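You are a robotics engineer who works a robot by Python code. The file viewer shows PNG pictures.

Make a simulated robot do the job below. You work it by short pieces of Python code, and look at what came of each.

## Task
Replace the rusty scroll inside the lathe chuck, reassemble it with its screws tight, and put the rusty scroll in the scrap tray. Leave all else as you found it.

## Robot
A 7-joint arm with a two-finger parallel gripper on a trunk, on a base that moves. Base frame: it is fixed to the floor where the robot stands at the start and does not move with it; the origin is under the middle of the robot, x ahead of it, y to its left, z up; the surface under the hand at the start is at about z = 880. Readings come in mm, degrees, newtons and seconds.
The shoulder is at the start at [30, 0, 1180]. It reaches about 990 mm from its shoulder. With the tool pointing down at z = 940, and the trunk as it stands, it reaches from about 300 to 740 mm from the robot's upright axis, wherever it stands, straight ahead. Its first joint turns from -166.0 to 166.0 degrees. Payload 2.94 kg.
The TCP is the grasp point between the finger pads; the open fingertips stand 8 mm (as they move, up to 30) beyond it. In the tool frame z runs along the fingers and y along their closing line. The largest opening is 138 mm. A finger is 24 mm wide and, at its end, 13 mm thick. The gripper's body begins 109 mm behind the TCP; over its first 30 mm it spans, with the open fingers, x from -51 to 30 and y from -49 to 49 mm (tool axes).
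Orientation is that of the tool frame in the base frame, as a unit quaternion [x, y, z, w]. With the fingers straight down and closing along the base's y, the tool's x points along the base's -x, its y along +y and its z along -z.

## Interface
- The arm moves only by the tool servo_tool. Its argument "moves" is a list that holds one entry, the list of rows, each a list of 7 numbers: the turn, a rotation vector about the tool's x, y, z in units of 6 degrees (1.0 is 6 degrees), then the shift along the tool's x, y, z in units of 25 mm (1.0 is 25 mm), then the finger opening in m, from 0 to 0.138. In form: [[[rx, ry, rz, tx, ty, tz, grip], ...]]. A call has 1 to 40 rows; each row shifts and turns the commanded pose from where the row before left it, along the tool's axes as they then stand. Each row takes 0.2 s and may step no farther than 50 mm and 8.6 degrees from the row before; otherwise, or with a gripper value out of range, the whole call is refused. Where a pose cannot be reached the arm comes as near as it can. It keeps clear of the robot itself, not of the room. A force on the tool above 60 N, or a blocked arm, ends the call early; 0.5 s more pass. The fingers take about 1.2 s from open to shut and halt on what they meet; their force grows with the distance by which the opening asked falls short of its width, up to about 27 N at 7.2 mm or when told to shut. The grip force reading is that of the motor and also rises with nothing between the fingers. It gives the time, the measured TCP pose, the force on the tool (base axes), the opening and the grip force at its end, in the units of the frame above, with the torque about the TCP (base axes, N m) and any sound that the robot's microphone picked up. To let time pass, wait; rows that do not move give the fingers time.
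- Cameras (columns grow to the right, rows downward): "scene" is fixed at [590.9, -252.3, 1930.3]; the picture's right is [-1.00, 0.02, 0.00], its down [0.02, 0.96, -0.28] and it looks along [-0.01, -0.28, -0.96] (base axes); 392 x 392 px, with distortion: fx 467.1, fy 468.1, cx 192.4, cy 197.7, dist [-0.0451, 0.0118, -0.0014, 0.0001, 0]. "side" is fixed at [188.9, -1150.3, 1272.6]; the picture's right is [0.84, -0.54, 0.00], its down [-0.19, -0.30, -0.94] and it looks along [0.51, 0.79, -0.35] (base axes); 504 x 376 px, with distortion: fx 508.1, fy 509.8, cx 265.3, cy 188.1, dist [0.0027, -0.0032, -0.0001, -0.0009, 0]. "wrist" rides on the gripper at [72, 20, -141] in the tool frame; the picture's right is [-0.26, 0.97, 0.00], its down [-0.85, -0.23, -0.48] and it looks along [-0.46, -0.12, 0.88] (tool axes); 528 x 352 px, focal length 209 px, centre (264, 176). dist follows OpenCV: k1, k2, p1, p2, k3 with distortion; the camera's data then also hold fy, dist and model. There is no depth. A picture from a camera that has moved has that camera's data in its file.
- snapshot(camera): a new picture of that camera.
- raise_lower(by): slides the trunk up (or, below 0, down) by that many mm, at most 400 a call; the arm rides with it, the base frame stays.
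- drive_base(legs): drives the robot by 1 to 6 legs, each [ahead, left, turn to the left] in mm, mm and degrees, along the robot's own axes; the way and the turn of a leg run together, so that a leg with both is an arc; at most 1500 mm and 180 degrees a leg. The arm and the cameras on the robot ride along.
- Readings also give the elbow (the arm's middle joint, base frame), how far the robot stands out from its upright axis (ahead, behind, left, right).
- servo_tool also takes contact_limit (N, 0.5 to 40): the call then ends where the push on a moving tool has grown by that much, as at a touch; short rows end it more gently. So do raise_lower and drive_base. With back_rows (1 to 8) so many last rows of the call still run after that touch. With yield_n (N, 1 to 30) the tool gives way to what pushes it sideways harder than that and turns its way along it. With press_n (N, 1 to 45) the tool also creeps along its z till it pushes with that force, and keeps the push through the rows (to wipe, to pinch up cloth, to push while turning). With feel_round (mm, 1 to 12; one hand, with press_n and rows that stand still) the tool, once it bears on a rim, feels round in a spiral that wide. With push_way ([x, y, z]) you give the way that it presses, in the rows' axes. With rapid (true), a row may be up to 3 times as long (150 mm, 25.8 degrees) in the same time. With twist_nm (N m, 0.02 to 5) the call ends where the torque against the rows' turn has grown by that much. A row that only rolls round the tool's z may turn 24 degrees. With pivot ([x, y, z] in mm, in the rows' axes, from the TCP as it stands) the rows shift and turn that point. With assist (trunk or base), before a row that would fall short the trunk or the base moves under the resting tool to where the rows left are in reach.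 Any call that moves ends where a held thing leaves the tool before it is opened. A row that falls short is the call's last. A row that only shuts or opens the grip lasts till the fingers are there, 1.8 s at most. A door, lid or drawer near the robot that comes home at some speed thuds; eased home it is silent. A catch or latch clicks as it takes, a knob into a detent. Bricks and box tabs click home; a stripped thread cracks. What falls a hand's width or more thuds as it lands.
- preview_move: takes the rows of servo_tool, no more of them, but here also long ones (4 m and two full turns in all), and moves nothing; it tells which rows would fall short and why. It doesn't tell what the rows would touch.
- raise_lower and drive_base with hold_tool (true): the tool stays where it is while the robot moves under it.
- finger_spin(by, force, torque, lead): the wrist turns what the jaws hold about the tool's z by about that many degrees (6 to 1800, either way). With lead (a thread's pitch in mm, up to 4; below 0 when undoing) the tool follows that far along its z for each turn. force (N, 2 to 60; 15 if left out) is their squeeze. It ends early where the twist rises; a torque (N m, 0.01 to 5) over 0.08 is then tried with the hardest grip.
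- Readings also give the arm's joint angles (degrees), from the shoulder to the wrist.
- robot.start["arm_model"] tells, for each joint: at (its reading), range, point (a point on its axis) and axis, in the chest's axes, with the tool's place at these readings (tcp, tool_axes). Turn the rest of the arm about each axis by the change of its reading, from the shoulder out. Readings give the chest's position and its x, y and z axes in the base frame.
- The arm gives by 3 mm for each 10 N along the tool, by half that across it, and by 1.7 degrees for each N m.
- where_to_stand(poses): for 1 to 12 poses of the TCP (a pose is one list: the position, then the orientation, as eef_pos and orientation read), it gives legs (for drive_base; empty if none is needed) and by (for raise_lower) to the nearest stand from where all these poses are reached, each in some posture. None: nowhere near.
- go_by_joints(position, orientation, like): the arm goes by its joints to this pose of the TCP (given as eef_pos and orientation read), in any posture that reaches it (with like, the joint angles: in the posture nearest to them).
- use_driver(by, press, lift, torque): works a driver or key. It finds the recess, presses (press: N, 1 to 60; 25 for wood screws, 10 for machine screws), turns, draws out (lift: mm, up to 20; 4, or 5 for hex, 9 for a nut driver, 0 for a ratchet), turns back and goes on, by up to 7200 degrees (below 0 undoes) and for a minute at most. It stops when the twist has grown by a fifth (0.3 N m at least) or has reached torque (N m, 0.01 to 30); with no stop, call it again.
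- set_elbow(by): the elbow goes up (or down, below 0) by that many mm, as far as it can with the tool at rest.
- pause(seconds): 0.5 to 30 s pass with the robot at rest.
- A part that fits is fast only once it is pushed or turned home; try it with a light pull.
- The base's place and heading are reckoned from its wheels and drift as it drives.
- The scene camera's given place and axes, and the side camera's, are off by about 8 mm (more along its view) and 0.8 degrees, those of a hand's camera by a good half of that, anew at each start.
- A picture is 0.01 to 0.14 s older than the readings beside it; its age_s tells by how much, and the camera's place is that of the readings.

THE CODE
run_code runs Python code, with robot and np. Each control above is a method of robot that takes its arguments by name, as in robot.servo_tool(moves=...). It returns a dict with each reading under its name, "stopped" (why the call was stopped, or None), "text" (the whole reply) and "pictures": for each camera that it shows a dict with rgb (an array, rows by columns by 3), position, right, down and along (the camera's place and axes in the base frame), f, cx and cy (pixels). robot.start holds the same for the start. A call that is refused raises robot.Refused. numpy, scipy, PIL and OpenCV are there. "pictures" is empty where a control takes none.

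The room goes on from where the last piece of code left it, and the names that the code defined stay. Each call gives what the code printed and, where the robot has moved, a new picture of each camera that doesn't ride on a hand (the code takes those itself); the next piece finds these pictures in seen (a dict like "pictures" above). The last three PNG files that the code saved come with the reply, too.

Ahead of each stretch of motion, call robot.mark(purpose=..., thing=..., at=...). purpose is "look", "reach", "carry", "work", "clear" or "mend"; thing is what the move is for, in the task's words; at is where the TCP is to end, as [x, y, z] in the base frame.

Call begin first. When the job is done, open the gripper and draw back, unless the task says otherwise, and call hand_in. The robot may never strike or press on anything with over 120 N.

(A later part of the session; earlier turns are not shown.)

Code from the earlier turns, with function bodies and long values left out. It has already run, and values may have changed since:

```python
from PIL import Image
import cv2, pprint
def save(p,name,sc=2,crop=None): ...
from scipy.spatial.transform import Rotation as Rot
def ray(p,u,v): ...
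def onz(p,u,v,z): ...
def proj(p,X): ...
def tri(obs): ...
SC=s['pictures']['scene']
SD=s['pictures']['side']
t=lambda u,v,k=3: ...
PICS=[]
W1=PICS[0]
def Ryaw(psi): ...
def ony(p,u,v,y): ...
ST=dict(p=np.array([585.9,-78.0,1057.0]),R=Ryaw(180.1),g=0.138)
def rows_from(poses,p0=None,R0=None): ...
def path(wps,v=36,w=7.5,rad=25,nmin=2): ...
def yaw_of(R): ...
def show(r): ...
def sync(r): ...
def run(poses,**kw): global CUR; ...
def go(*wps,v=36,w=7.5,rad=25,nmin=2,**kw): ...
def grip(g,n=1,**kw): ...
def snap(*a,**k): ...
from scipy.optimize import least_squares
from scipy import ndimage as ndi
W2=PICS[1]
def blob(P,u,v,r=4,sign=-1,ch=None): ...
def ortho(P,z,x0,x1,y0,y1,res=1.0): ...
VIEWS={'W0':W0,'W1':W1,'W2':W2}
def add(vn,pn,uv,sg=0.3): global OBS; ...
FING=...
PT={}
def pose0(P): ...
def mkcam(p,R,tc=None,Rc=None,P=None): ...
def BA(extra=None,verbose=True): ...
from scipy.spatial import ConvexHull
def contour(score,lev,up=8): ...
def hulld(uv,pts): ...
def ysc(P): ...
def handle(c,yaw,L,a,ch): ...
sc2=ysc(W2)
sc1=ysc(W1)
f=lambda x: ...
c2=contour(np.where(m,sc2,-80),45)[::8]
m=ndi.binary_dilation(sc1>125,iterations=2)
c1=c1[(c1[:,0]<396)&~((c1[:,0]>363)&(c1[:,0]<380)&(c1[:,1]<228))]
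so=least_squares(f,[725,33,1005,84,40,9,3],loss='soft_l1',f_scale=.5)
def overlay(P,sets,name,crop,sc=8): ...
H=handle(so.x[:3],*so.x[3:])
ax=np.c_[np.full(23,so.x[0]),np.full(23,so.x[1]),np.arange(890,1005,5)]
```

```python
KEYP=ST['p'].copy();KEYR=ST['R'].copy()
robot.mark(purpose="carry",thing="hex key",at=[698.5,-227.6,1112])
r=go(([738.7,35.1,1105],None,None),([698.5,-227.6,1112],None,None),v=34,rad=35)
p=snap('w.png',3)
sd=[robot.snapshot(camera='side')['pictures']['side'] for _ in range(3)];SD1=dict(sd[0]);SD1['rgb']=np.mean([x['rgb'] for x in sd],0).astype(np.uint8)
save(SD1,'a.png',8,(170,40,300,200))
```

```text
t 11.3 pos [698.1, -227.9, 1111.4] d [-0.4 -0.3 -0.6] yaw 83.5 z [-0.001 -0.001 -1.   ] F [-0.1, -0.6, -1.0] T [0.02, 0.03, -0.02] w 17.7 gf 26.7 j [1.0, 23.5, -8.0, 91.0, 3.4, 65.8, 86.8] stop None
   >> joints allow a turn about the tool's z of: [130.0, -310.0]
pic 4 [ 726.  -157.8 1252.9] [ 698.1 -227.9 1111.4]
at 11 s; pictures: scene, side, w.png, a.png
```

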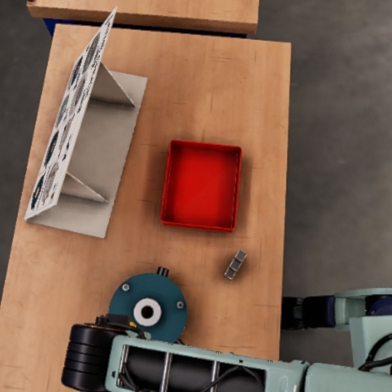

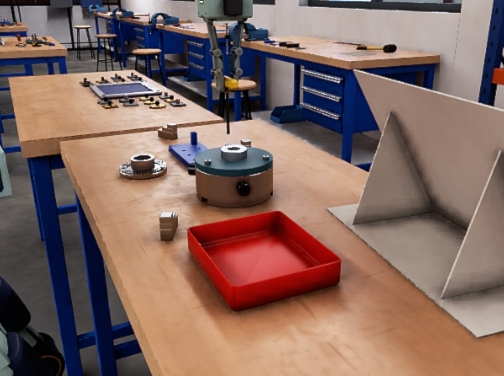

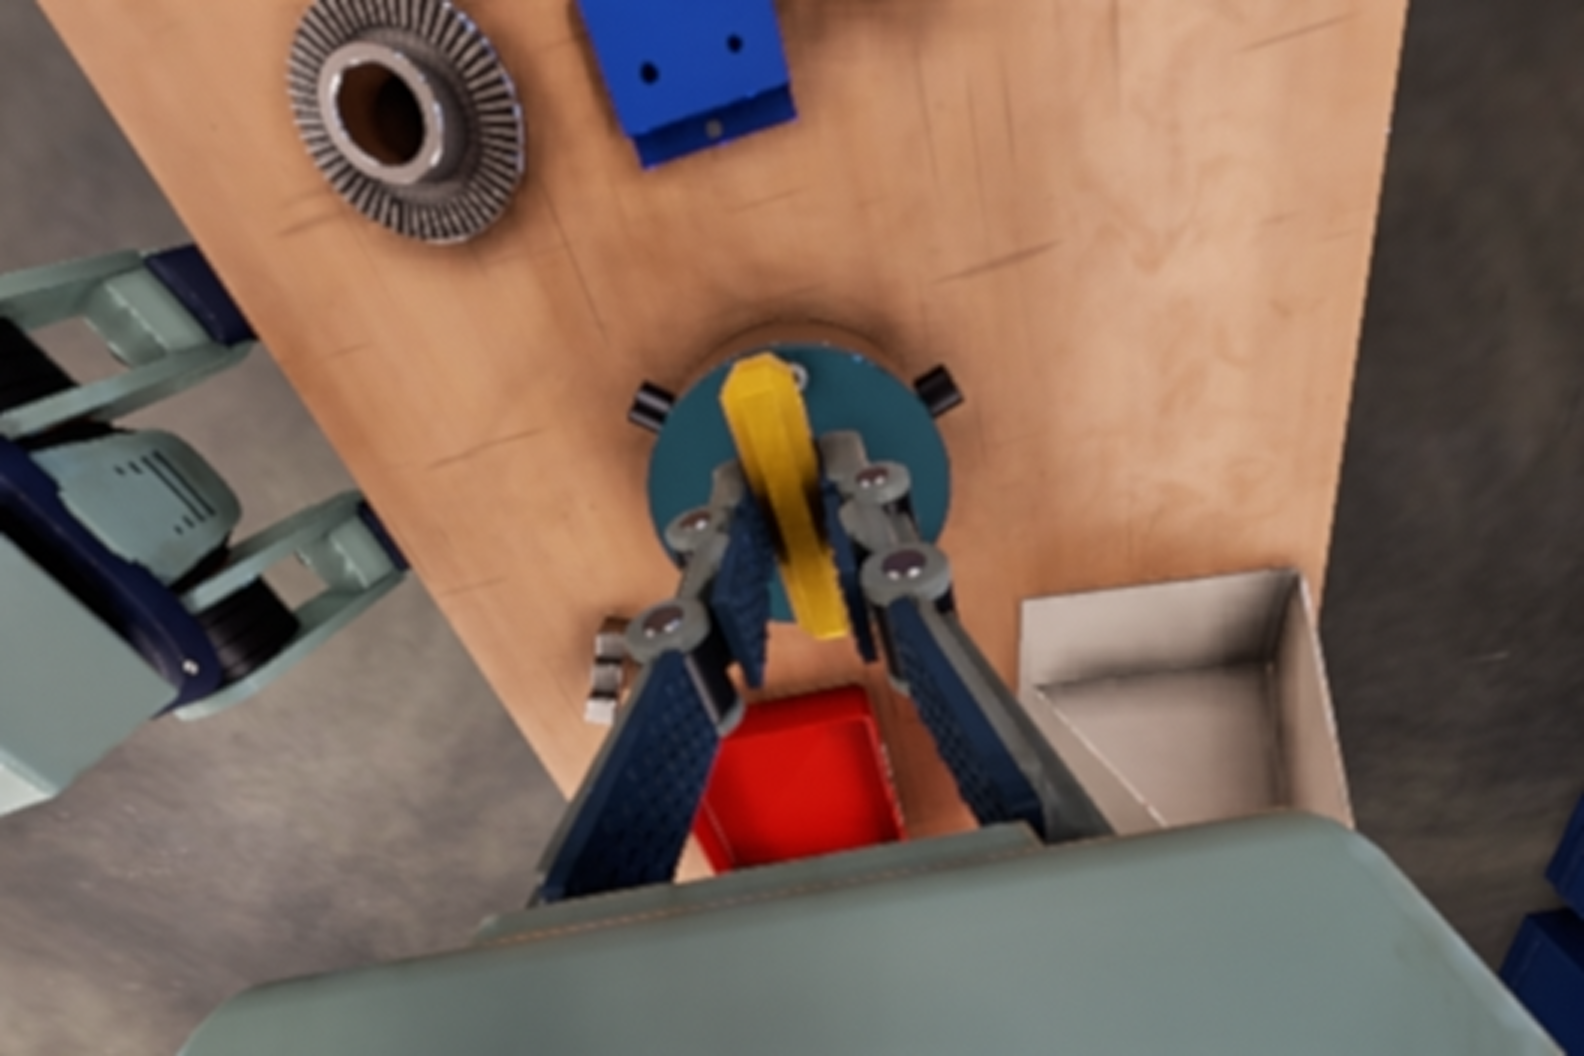

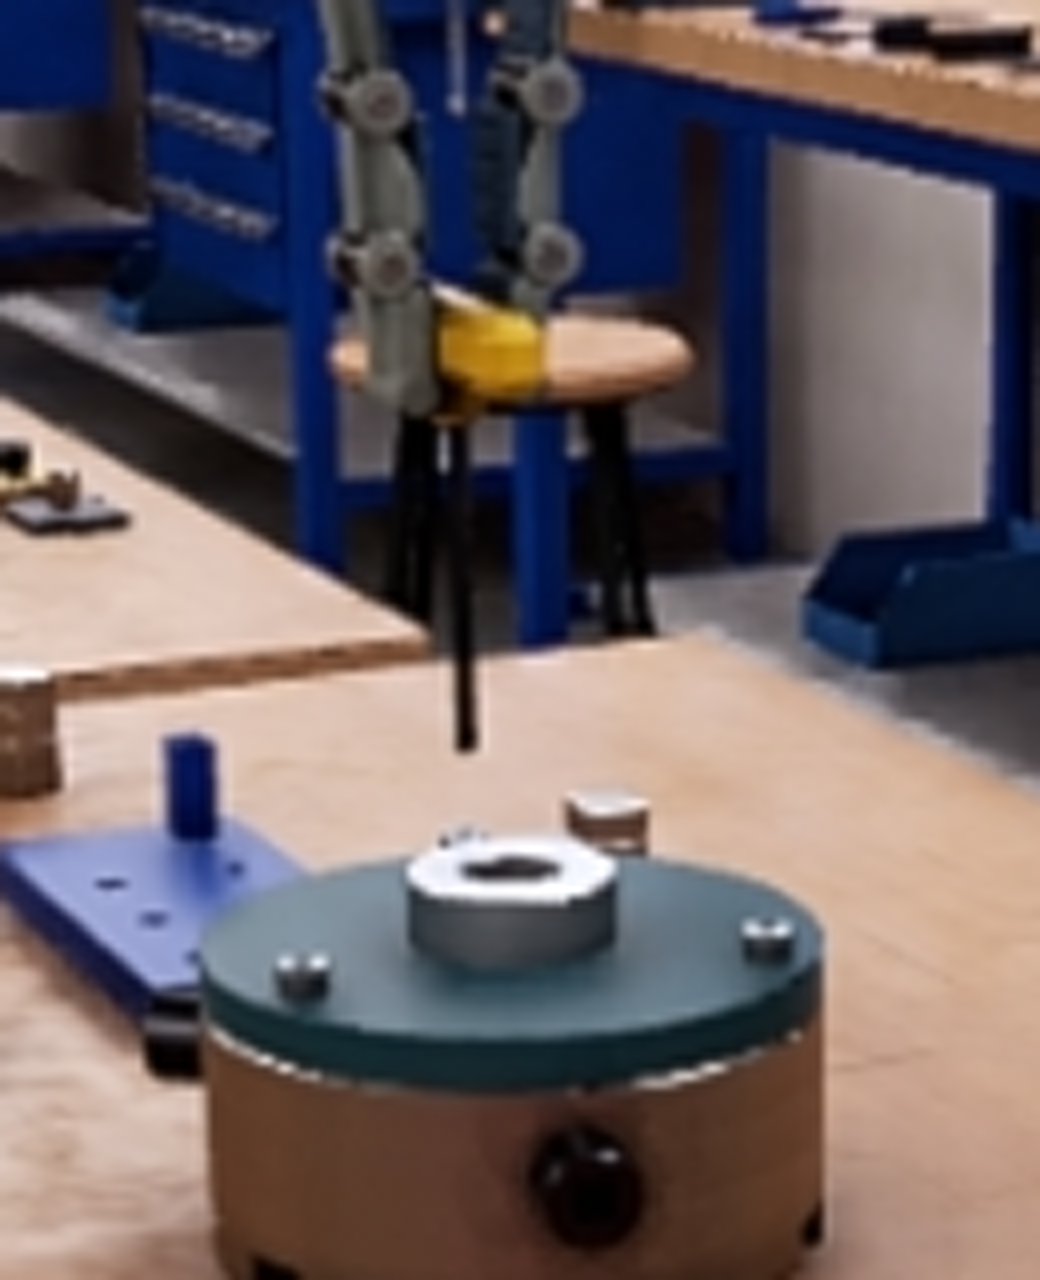

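```python
W3=PICS[3];W4=PICS[4];VIEWS['W3']=W3;VIEWS['W4']=W4
save(W4,'a.png',12,(205,100,325,170))
add('W4','h1',blob(W4,*t(649,72),r=5,ch=2));add('W4','p1',blob(W4,*t(734,43),r=4,ch=2))
add('W4','b1',blob(W4,*t(714,128),r=4,sign=1,ch=0),.5);add('W1','b1',blob(W1,*t(782,570),r=4,sign=1,ch=0),.5)
add('W4','c3',t(643,170),.6);add('W1','c3',(245+66/8-.5,145+190/8-.5),.6);add('W0','c3',(170+270/8-.5,180+580/8-.5),.6)
add('W3','h1',blob(W3,170+543/6-.5,80+828/6-.5,r=3,ch=2));add('W3','b2',blob(W3,170+434/6-.5,80+209/6-.5,r=4,sign=1,ch=0),.5);add('W3','c2',(170+241/6-.5,80+231/6-.5),.6)
FING+=[(17.7,'big',1,170+790/6-.5,80+648/6-.5),(17.7,'big',-1,170+303/6-.5,80+762/6-.5),(17.7,'sm',1,170+723/6-.5,80+471/6-.5),(17.7,'sm',-1,170+368/6-.5,80+562/6-.5)]
BA()
print((proj(W4['cam'],PT['sB'])[0]+.5-(205,100))*12)
def circ(c,r,n=60,a0=0,a1=360):
    a=np.radians(np.linspace(a0,a1,n,endpoint=False));return np.c_[c[0]+r*np.cos(a),c[1]+r*np.sin(a),np.full(n,c[2])]
overlay(W4,[proj(W4['cam'],circ(PT['sB'],6.5,16)),proj(W4['cam'],circ((677,-291.4,956.5),80))],'b.png',(205,100,325,215),10)
```

```text
ext [ 3.33 -1.02 -3.07 -0.37  0.03  0.29] sd [0.87 0.41 1.39 0.12 0.17 0.11] cost 12.3 n 74
W0 [ 0.41 -1.37  0.11 -0.03 -0.01  0.02] vs cmd [ 0.5 -1.8 -0. ]
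W1 [-0.45  0.37 -0.22  0.03  0.04  0.02] vs cmd [-0.5  0.4 -0.6]
W2 [ 0.25 -0.28  0.1  -0.02 -0.01  0.02] vs cmd [ 0.4 -0.2  1.3]
W3 [-0.17 -0.13  0.03 -0.01  0.01 -0.01] vs cmd [ 0.   0.1 -0. ]
W4 [ 0.34  0.1  -0.02  0.01 -0.04 -0.02] vs cmd [-0.2  0.2 -0.3]
b1 [ 700.8 -115.6  883.1] [0.9 0.8 2.5]
b2 [720.9  65.5 883.7] [0.7 0.7 1.9]
c1 [ 741.8 -113.4  895. ] [1.2 1.1 2.3]
c2 [680.4  75.9 879.2] [0.8 0.8 2.2]
c3 [ 658.6 -117.5  878. ] [0.9 0.8 2.1]
h1 [683.  -85.5 895.1] [0.5 0.6 1.6]
h2 [687.6 -44.  895.2] [0.6 0.6 1.6]
h3 [692.4  -2.  895.2] [0.6 0.6 1.6]
p1 [724.7 -90.4 895.2] [0.6 0.6 1.6]
p2 [729.5 -48.5 895.2] [0.8 0.7 1.6]
p3 [734.3  -6.7 895.2] [0.9 0.7 1.6]
sA [ 610.6 -305.2  964. ] [1.1 1.6 1.9]
sB [ 698.2 -227.9  964. ] [1.  1.2 1.9]
fing [ 13.6  14.3 -77.2  13.7  13.4 -37.3  11.8   0.5  28.3  29.    8.3] [17.7, 50, 137.9]
big res [] []
[716.54068167 320.20004948]
at 11 s; pictures: a.png, b.png
```

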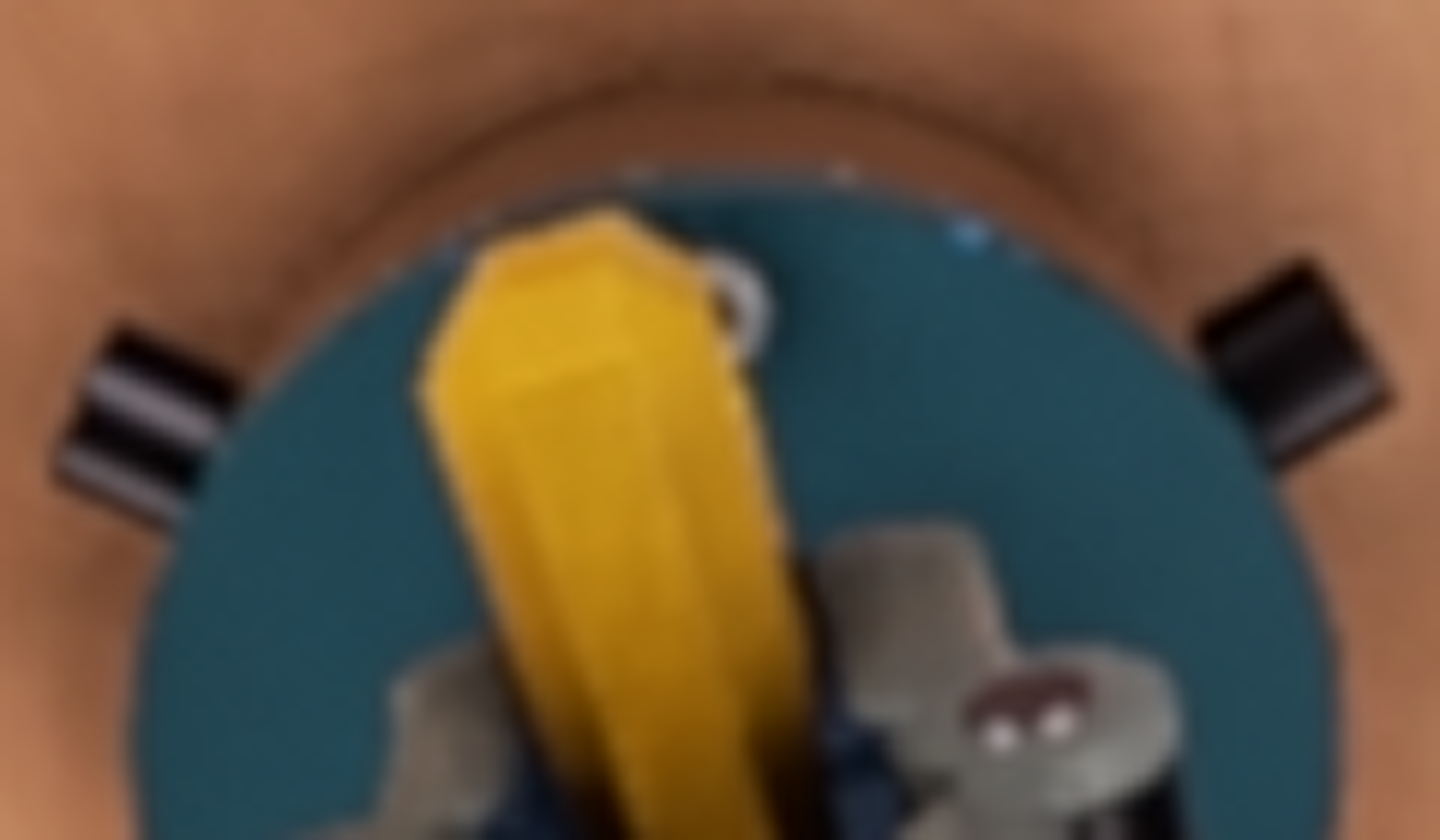

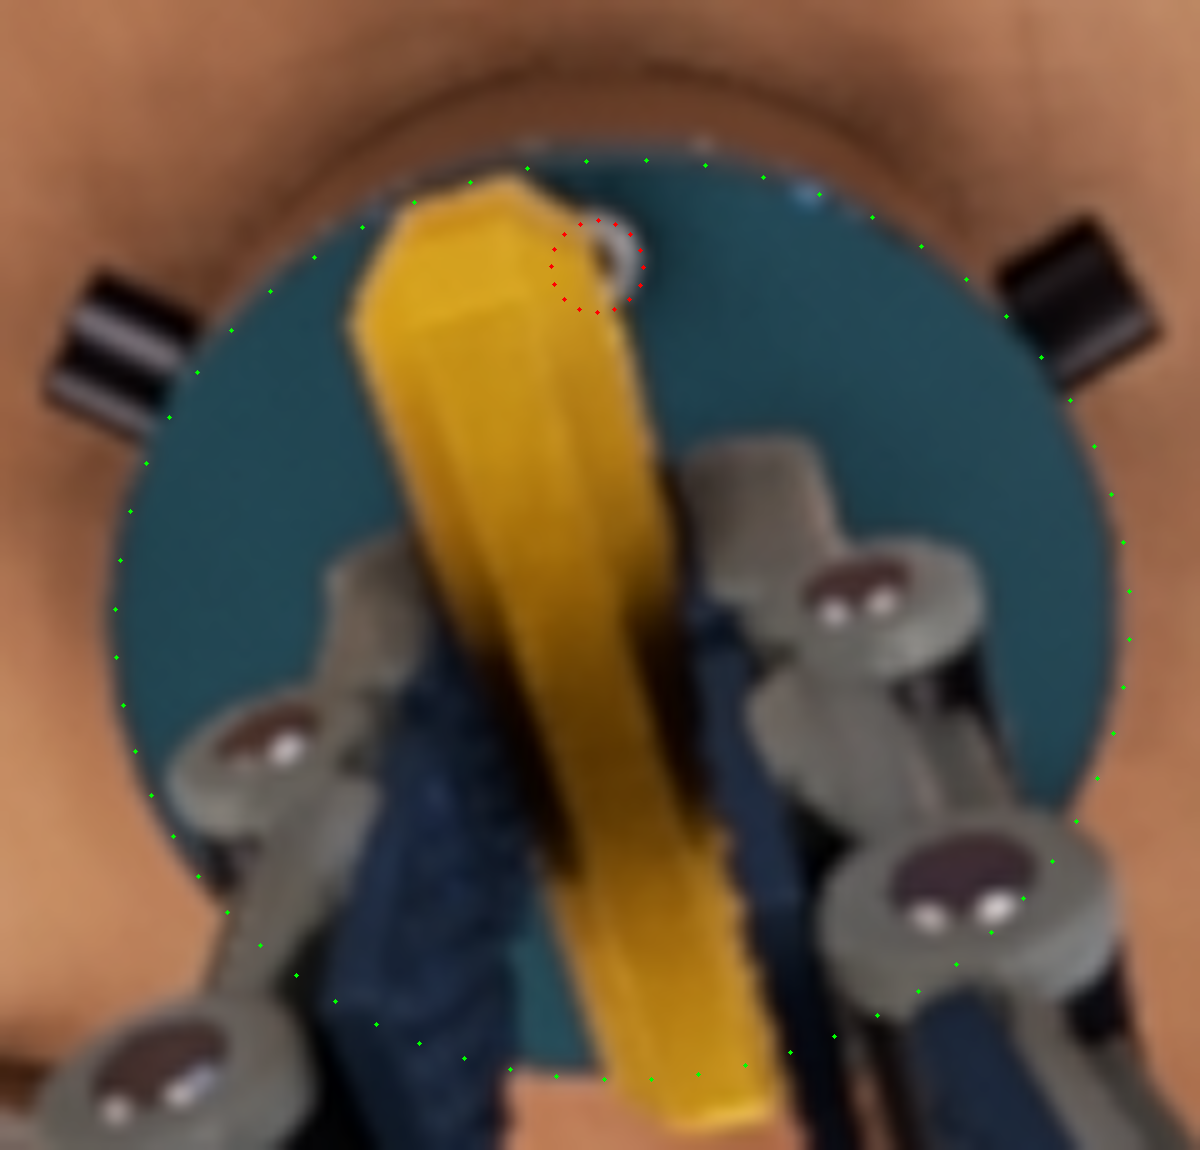

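```python
add('W4','sB',(205+714/12-.5,100+307/12-.5),.4)
BA()
def fitcam(P,pts,prior=(8,0.8)):
    M=np.c_[P['right'],P['down'],P['along']]
    def mk(x):
        d=dict(P);R=Rot.from_rotvec(np.radians(x[3:])).as_matrix()@M
        d.update(position=P['position']+x[:3],right=R[:,0],down=R[:,1],along=R[:,2]);return d
    X=np.array([a for a,b in pts]);U=np.array([b for a,b in pts])
    so=least_squares(lambda x:np.r_[((proj(mk(x),X)-U)/.4).ravel(),x[:3]/prior[0],x[3:]/prior[1]],np.zeros(6))
    print(so.x.round(2),(proj(mk(so.x),X)-U).round(1).tolist());return mk(so.x)
e=lambda u,v:(110+u/8-.5,95+v/8-.5)
SDc=fitcam(SD,[(PT['sA'],e(781,523)),(PT['h3'],e(591,442)),(PT['h2'],e(633,478)),(PT['p3'],e(715,429)),((738.9,35,928),e(668,299)),((738.7,35.1,994),e(662,107)),(PT['sB'],e(942,399))])
e2=lambda u,v:(95+u/10-.5,255+v/10-.5)
SCc=fitcam(SC,[(PT['sA'],e2(851,499)),(PT['sB'],e2(414,904))])
print('sC',onz(SCc,*e2(307,324),PT['sA'][2]),onz(SDc,*e(1247,490),PT['sA'][2]),tri([(SCc,*e2(307,324)),(SDc,*e(1247,490))]))
print('hub',tri([(SCc,*e2(524,573)),(SDc,*e(991,430))]))
for z in (985,990,995,1000):print(z,((proj(SDc,[698.3,-227.5,z])[0]+.5-(170,40))*8).round())
print(((proj(SDc,[698.3,-227.5,1080])[0]+.5-(170,40))*8).round())
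```

```text
ext [ 2.81 -0.98 -2.77 -0.35  0.13  0.29] sd [0.79 0.41 1.37 0.12 0.16 0.11] cost 13.4 n 76
W0 [ 0.62 -1.44  0.14 -0.04 -0.01  0.04] vs cmd [ 0.7 -1.9  0. ]
W1 [-0.32  0.51 -0.39  0.03  0.04  0.04] vs cmd [-0.4  0.5 -0.8]
W2 [ 0.22 -0.29  0.07 -0.02 -0.01  0.02] vs cmd [ 0.3 -0.2  1.3]
W3 [-0.21 -0.08  0.03 -0.01  0.01 -0.02] vs cmd [-0.   0.1 -0.1]
W4 [ 0.28 -0.05  0.14  0.01 -0.04 -0.03] vs cmd [-0.3  0.  -0.2]
b1 [ 700.7 -115.6  882.6] [0.9 0.8 2.5]
b2 [720.8  65.5 883.1] [0.7 0.7 1.9]
c1 [ 741.7 -113.2  894.4] [1.2 1.1 2.2]
c2 [680.2  75.9 878.7] [0.8 0.8 2.1]
c3 [ 658.5 -117.4  877.6] [0.9 0.8 2.1]
h1 [682.9 -85.4 894.6] [0.5 0.6 1.6]
h2 [687.6 -43.9 894.7] [0.6 0.6 1.6]
h3 [692.3  -2.  894.6] [0.6 0.6 1.6]
p1 [724.6 -90.3 894.6] [0.6 0.6 1.6]
p2 [729.3 -48.4 894.6] [0.8 0.7 1.6]
p3 [734.1  -6.6 894.6] [0.8 0.7 1.6]
sA [ 610.7 -304.7  963.9] [1.  1.4 1.8]
sB [ 698.2 -226.9  963.9] [0.7 0.8 1.8]
fing [ 13.2  14.3 -76.7  13.4  13.4 -36.9  11.8   0.4  28.4  29.    8.3] [17.7, 50, 137.9]
big res [] []
[ -0.65 -15.88  -5.72  -0.41  -0.43  -0.09] [[0.1, 0.1], [-0.1, 0.4], [-0.1, 0.3], [0.0, 0.1], [0.2, 0.0], [-0.2, -0.8], [0.0, -0.0]]
[-1.38  0.2   0.65  0.03  0.23  0.18] [[-0.0, -0.1], [0.0, 0.1]]
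sC [ 721.77066293 -341.32899863  963.86688331] [ 723.89762868 -339.8172832   963.86688331] (array([ 722.2, -341.5,  964.5]), [0.5, 0.5])
hub (array([ 676.6, -290.9,  974.3]), [0.7, 0.7])
985 [462. 763.]
990 [462. 745.]
995 [462. 727.]
1000 [461. 709.]
[456. 409.]
at 11 s; pictures: none, as the robot has not moved
```

```python
robot.mark(purpose="work",thing="cover screw 1",at=[698.2,-227.0,1093])
r=go(([698.2,-227.0,1093],None,None),v=12)
r=robot.use_driver(by=-360,press=10,lift=5);CUR=r
print(r['text'])
p=snap('w.png',6,crop=(170,80,380,260))
def side(name=None,crop=(170,40,300,200),sc=8,n=3):
    sd=[robot.snapshot(camera='side')['pictures']['side'] for _ in range(n)];P=dict(SDc);P['rgb']=np.mean([x['rgb'] for x in sd],0).astype(np.uint8)
    if name:save(P,name,sc,crop)
    return P
S2=side('a.png')
```

```text
t 12.4 pos [698.1, -225.0, 1092.5] d [-0.1  2.  -0.5] yaw 83.5 z [-0.001 -0.001 -1.   ] F [0.4, -0.1, -1.1] T [0.0, -0.02, -0.01] w 17.7 gf 27.1 j [0.9, 24.7, -7.9, 92.6, 3.6, 63.1, 86.8] stop None
   >> joints allow a turn about the tool's z of: [130.0, -310.0]
time: 77.8
eef_pos: [699.8, -228.3, 1095.5]
orientation: [1.0, 0.002, 0.008, -0.008]
contact_force: [1.2, 0.0, -1.2]
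ft_torque: [0.05, 0.02, -0.01]
width: 17.7
grip_force: 26.5
joint angles: [39.0, 29.8, 43.1, 92.8, -21.0, 65.2, -171.1]
elbow: [365.9, -270.5, 1480.8]
trunk travel left (down, up): [-400.0, 54.0]
robot x, y, heading: [163.3, -164.8, 0.1]
stands out: [630.0, 283.0, 283.0, 283.0]
chest position: [165.5, -166.1, 1179.2]
chest axes: [[1.0, 0.0014, -0.0001], [-0.0014, 1.0, 0.0], [0.0001, 0.0, 1.0]]
turned: -121.0
pic 5 [ 772.6 -249.8 1236.6] [ 699.8 -228.3 1095.5]
at 78 s; pictures: scene, side, w.png, a.png
```

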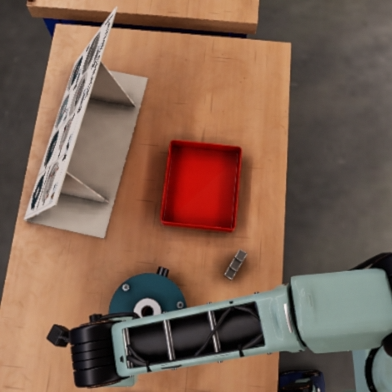

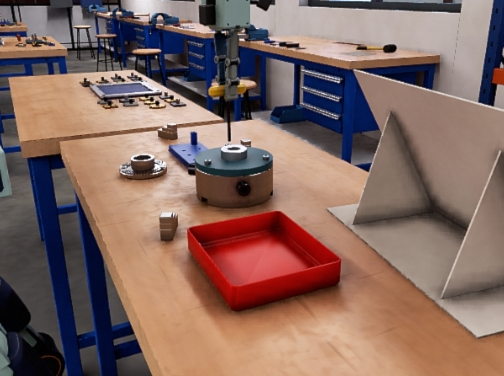

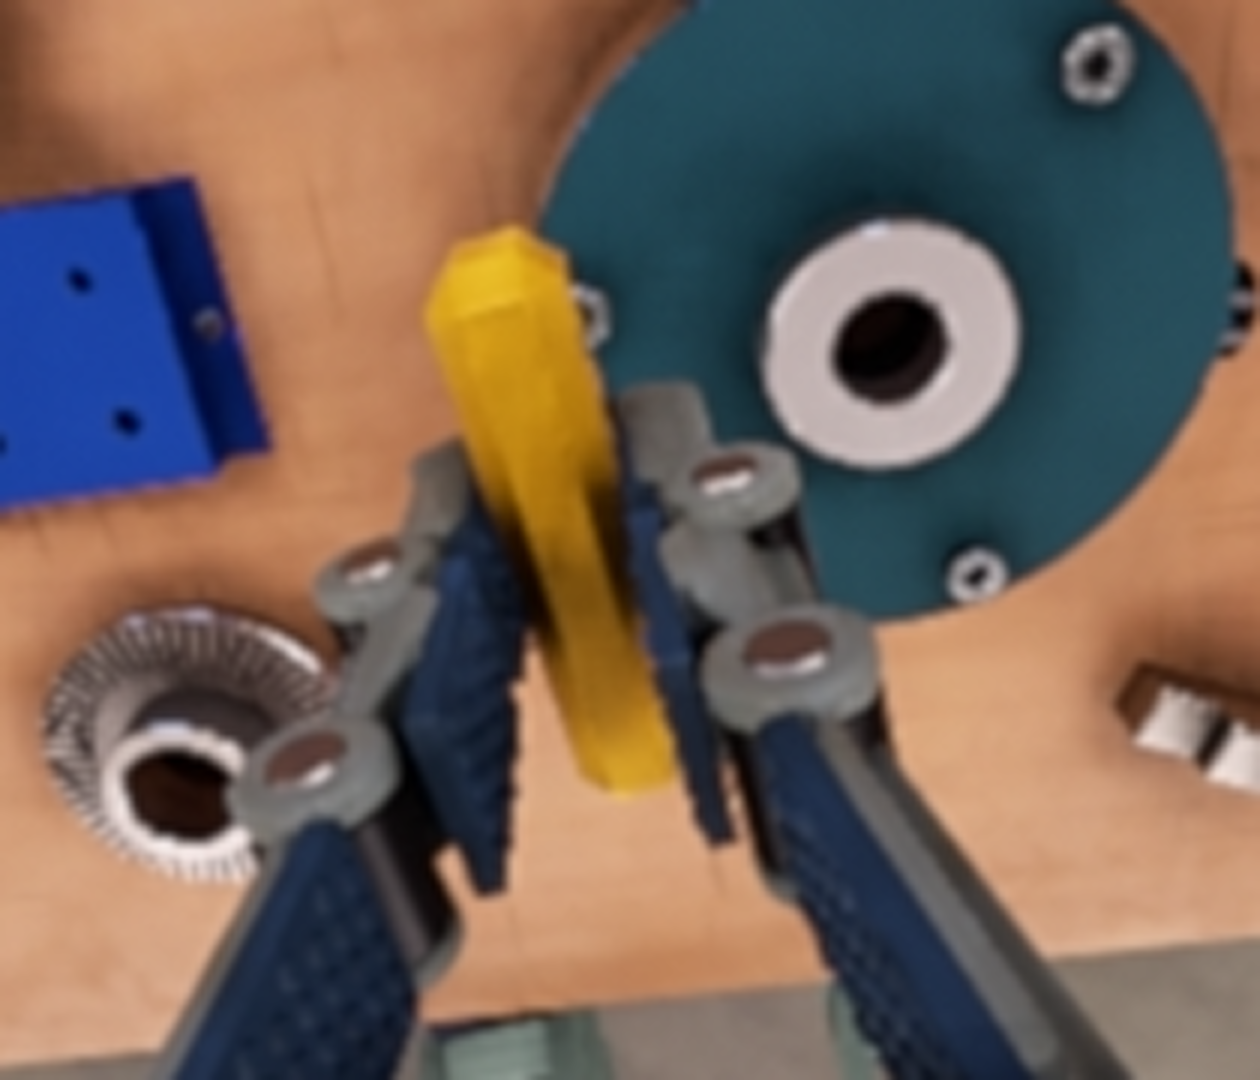

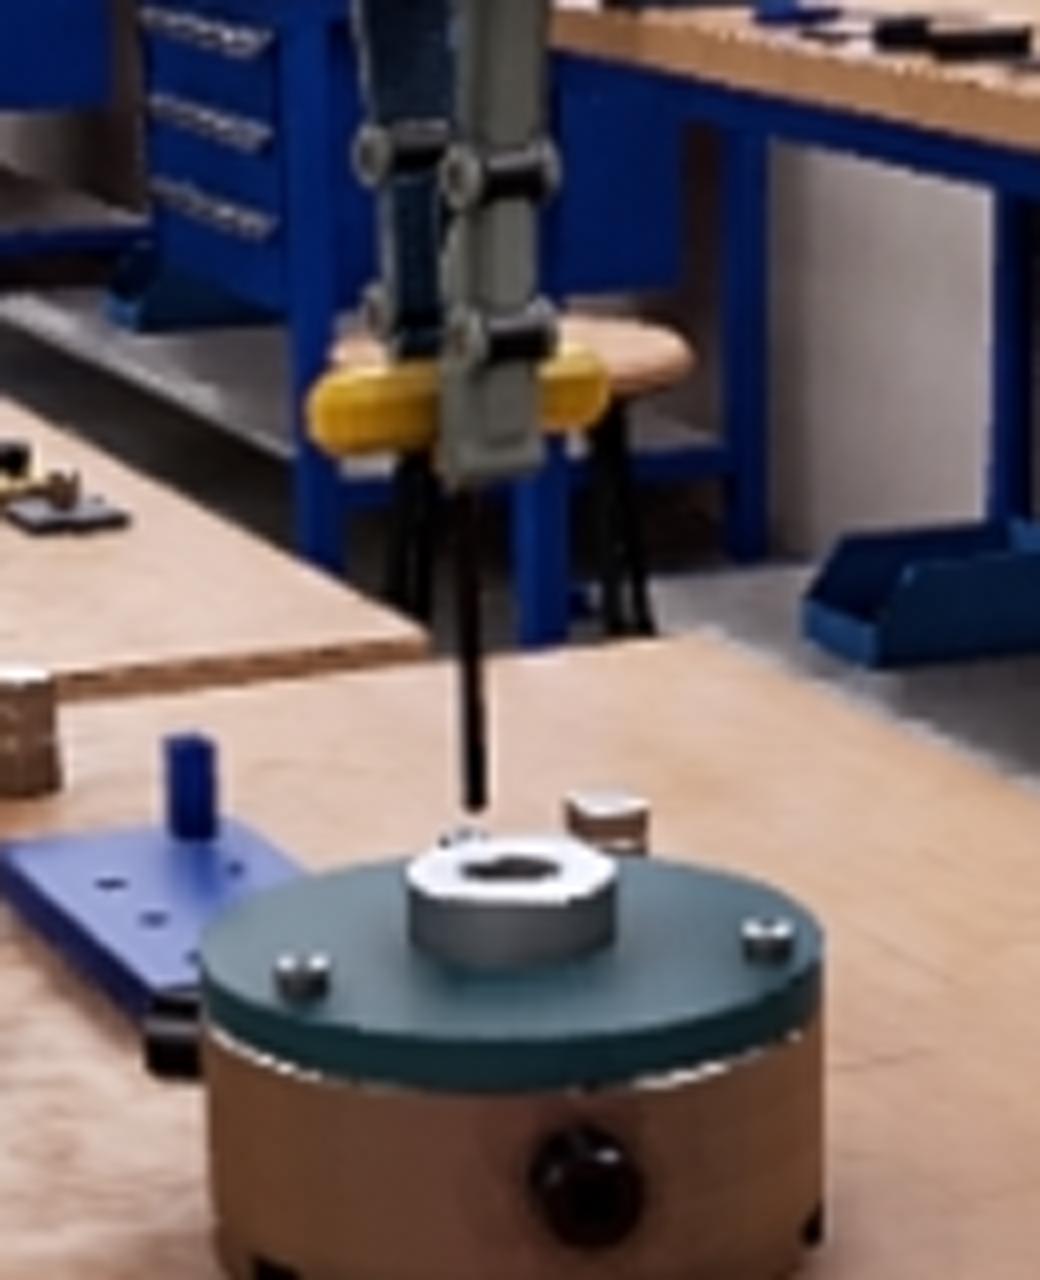

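```python
print({k:v for k,v in r.items() if k not in('text','pictures')})
sync(r);W5=PICS[5];W5['cp']=ST['p'].copy();W5['cR']=ST['R'].copy();VIEWS['W5']=W5
e3=lambda u,v:(170+u/6-.5,80+v/6-.5)
add('W5','h1',blob(W5,*e3(125,421),r=3,ch=2));add('W5','p1',blob(W5,*e3(79,279),r=3,ch=2));add('W5','b1',blob(W5,*e3(207,325),r=3,sign=1,ch=0),.6)
add('W5','sA',blob(W5,*e3(977,574),r=6,sign=1,ch=0),.4);add('W5','sC',blob(W5,*e3(1098,64),r=8,sign=1,ch=0),.4);add('W5','c3',e3(272,447),.6)
PT['sC']=np.array([722,-341.4,964.]);BA()
print(onz(W5['cam'],*e3(892,342),974.3),((proj(W5['cam'],PT['sB'])[0]+.5-(170,80))*6))
c=(218,135,240,152)
A=[cv2.resize(np.ascontiguousarray(P['rgb'][c[1]:c[3],c[0]:c[2]]),None,fx=24,fy=24,interpolation=cv2.INTER_NEAREST) for P in(SD,SD1,S2)]
Image.fromarray(np.hstack(A)).save('a.png')
print(np.round(SD1['rgb'][140:148,223:232].mean(2)));print(np.round(S2['rgb'][140:148,223:232].mean(2)))
save(W5,'w.png',3)
```

```text
{'stopped': None, 'time': 77.8, 'eef_pos': [699.8, -228.3, 1095.5], 'orientation': [1.0, 0.002, 0.008, -0.008], 'contact_force': [1.2, 0.0, -1.2], 'ft_torque': [0.05, 0.02, -0.01], 'width': 17.7, 'grip_force': 26.5, 'joint angles': [39.0, 29.8, 43.1, 92.8, -21.0, 65.2, -171.1], 'elbow': [365.9, -270.5, 1480.8], 'trunk travel left (down, up)': [-400.0, 54.0], 'robot x, y, heading': [163.3, -164.8, 0.1], 'stands out': [630.0, 283.0, 283.0, 283.0], 'chest position': [165.5, -166.1, 1179.2], 'chest axes': [[1.0, 0.0014, -0.0001], [-0.0014, 1.0, 0.0], [0.0001, 0.0, 1.0]], 'turned': -121.0}
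ext [ 3.02 -1.02 -2.61 -0.35  0.03  0.27] sd [0.75 0.36 1.34 0.1  0.14 0.1 ] cost 15.5 n 86
W0 [ 0.15 -1.56  0.14 -0.04 -0.01  0.02] vs cmd [ 0.2 -2.   0. ]
W1 [-0.5   0.29 -0.26  0.01  0.05  0.01] vs cmd [-0.5  0.3 -0.7]
W2 [ 0.37 -0.26  0.05 -0.02 -0.02  0.02] vs cmd [ 0.5 -0.2  1.2]
W3 [-0.07 -0.11  0.   -0.01  0.   -0.01] vs cmd [ 0.1  0.1 -0.1]
W4 [ 0.49 -0.02  0.17  0.02 -0.07 -0.05] vs cmd [-0.   0.  -0.1]
W5 [-0.3   0.16 -0.11  0.02  0.03  0.03] vs cmd [ 1.2  0.4 -0.5]
b1 [ 701.6 -115.9  881.5] [0.7 0.7 2.2]
b2 [720.9  65.2 883.2] [0.6 0.7 1.8]
c1 [ 741.9 -113.5  894.6] [1.2 1.1 2.2]
c2 [680.4  75.6 878.8] [0.8 0.8 2.1]
c3 [ 658.9 -117.8  877.2] [0.7 0.7 1.9]
h1 [683.1 -85.8 894.7] [0.4 0.5 1.5]
h2 [687.8 -44.2 894.7] [0.6 0.6 1.5]
h3 [692.5  -2.2 894.7] [0.6 0.6 1.5]
p1 [724.8 -90.7 894.7] [0.5 0.5 1.5]
p2 [729.6 -48.7 894.7] [0.8 0.6 1.5]
p3 [734.4  -6.9 894.7] [0.8 0.7 1.5]
sA [ 610.5 -305.   964.1] [0.7 0.8 1.5]
sB [ 698.4 -227.2  964.1] [0.6 0.7 1.5]
sC [ 722.2 -342.1  964.1] [0.8 0.9 1.5]
fing [ 13.3  14.3 -76.7  13.4  13.3 -36.8  11.8   0.3  28.3  28.9   8.3] [17.7, 50, 137.9]
big res [] [((137.9, 'tf', -1), array([-1.5,  0.1]))]
[ 678.14561762 -291.90216099  974.3       ] [578.78415797 316.04677487]
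[[196. 196. 197. 197. 199. 199. 199. 199. 199.]
 [198. 198. 197. 197. 200. 198. 198. 198. 197.]
 [200. 200. 200. 200. 202. 200. 198. 198. 196.]
 [201. 203. 205. 204. 190. 177. 197. 199. 198.]
 [200. 201. 165. 194. 166. 162. 204. 180. 200.]
 [202. 200. 109. 183. 210. 227. 242. 231. 240.]
 [219. 244. 239. 245. 242. 242. 247. 248. 249.]
 [242. 242. 242. 243. 228. 207. 201. 199. 177.]]
[[196. 196. 199. 201. 163.  60.  11.  65. 191.]
 [198. 197. 196. 200. 197. 130.  95. 157. 204.]
 [200. 200. 199. 199. 204. 205. 202. 201. 199.]
 [202. 203. 204. 199. 179. 171. 191. 195. 198.]
 [202. 202. 164. 190. 153. 152. 196. 172. 198.]
 [202. 200. 108. 181. 206. 225. 241. 227. 239.]
 [220. 245. 239. 246. 243. 243. 247. 246. 248.]
 [243. 243. 241. 243. 227. 208. 201. 199. 176.]]
at 78 s; pictures: a.png, w.png
```

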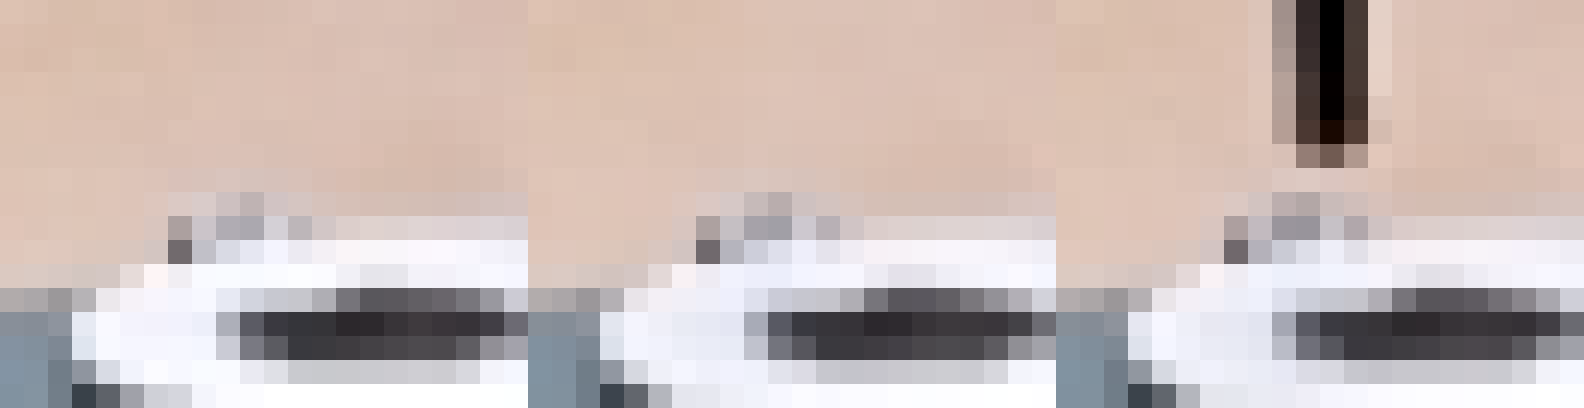

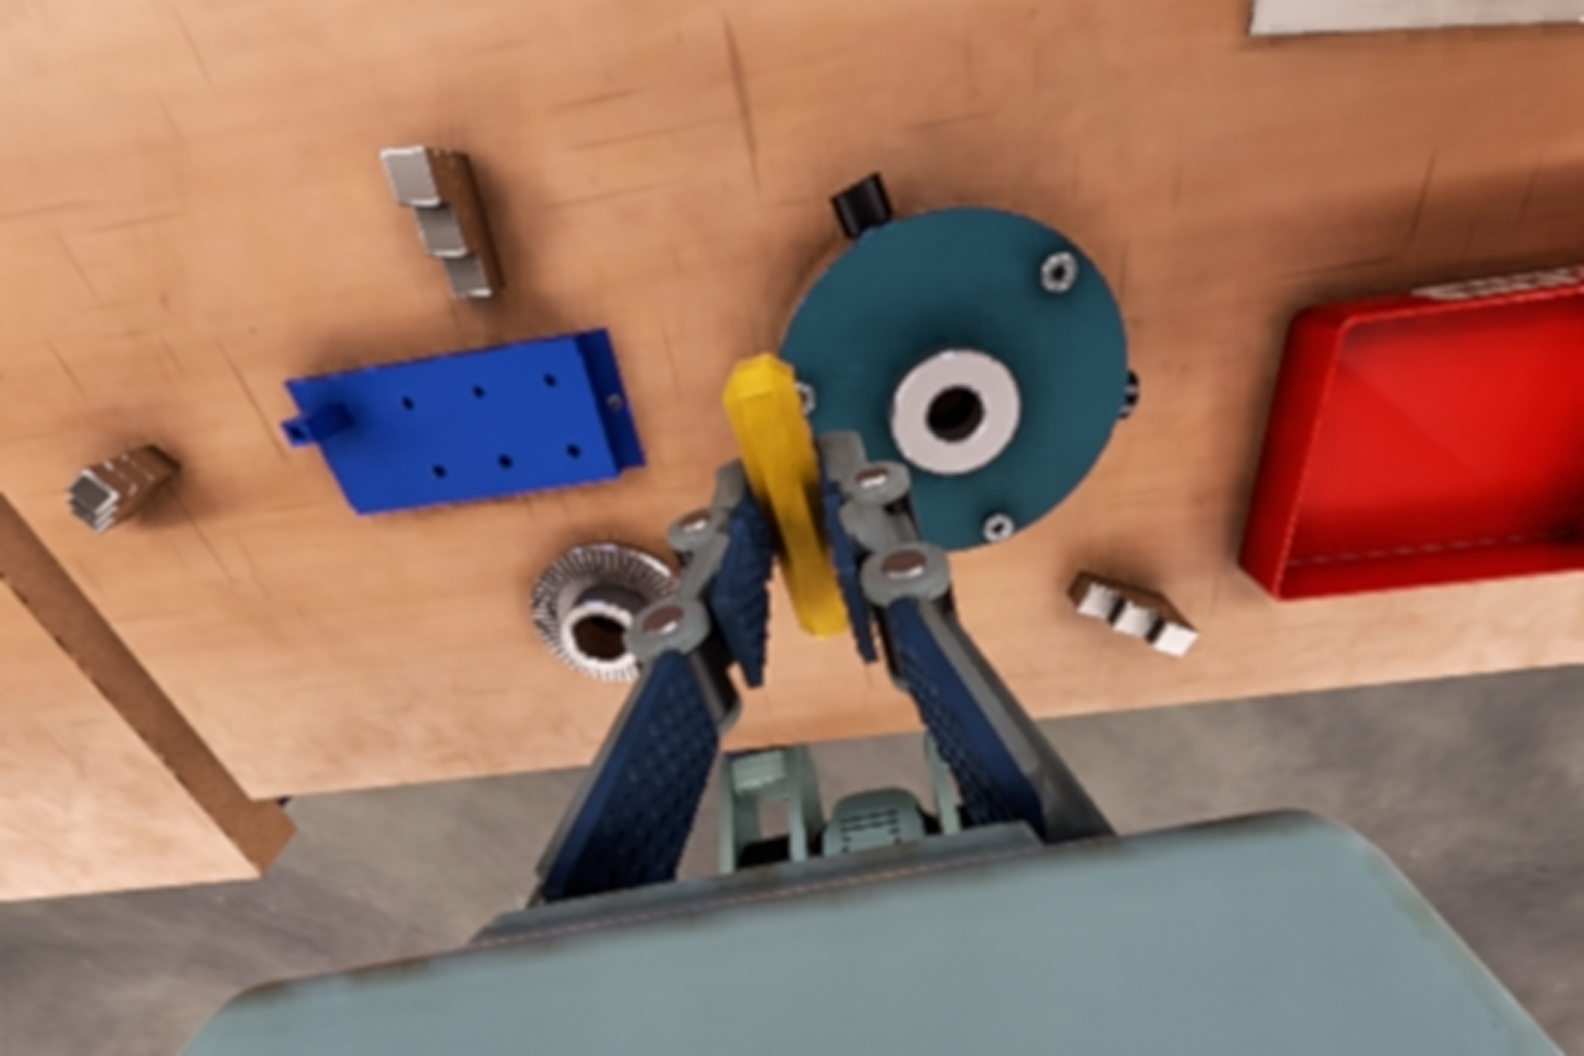

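```python
for n,uv in [('h2',(504,461)),('h3',(438,470)),('p2',(478,391)),('p3',(407,403))]: add('W5',n,blob(W5,*t(*uv),r=3,ch=2))
BA(verbose=False)
print(W5['pose'][0],yaw_of(W5['pose'][1]),W5['pose'][1][:,2],PT['sB'])
ST['p'],ST['R']=W5['pose'][0].copy(),W5['pose'][1].copy()
def roll(deg,step=22,dz=0,g=None):
    """poses of a pure roll about the tool's z (+ = clockwise from above)"""
    n=max(1,int(np.ceil(abs(deg)/step+ (1 if abs(deg)>2*step else 0))))
    wt=np.minimum(1,np.minimum((np.arange(n)+1)/2,(n-np.arange(n))/2));xs=np.cumsum(wt)/wt.sum()
    return lambda p,R:[(p+R[:,2]*dz*x,R@Rot.from_euler('z',deg*x,degrees=True).as_matrix(),ST['g'] if g is None else g/1000) for x in xs]
def rows_from(poses,p0=None,R0=None):
    p=ST['p'] if p0 is None else p0;R=ST['R'] if R0 is None else R0;rows=[]
    for (p1,R1,g) in poses:
        rv=np.degrees(Rot.from_matrix(R.T@R1).as_rotvec())/6
        rows.append([round(float(x),6) for x in list(rv)+list(R.T@(p1-p)/25)+[g]]);p,R=p1,R1
    return rows
robot.mark(purpose="work",thing="cover screw 1",at=[698.4,-227.2,1088])
ps=path([([PT['sB'][0],PT['sB'][1],1093],0.2,None)],v=10)
ps+=roll(300)(*ps[-1][:2])
r=run(ps)
p=snap('w.png',3)
S3=side('a.png')
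```

```text
[ 701.00939404 -227.94409949 1095.08017703] 0.2035061860791341 [ 0.01537639  0.01580706 -0.99975682] [ 698.41302756 -227.10462704  964.04907028]
t 81.5 pos [696.8, -227.8, 1093.1] d [-1.6 -0.7  0.1] yaw 60.0 z [-0.002 -0.001 -1.   ] F [-0.3, -0.1, -1.0] T [-0.01, 0.02, 0.05] w 17.7 gf 26.9 j [-3.4, 24.8, -13.9, 92.8, 6.5, 63.2, 107.9] stop None
   >> joints allow a turn about the tool's z of: [70.0, -330.0]
pic 6 [ 751.5 -174.5 1233. ] [ 696.8 -227.8 1093.1]
at 81 s; pictures: scene, side, w.png, a.png
```

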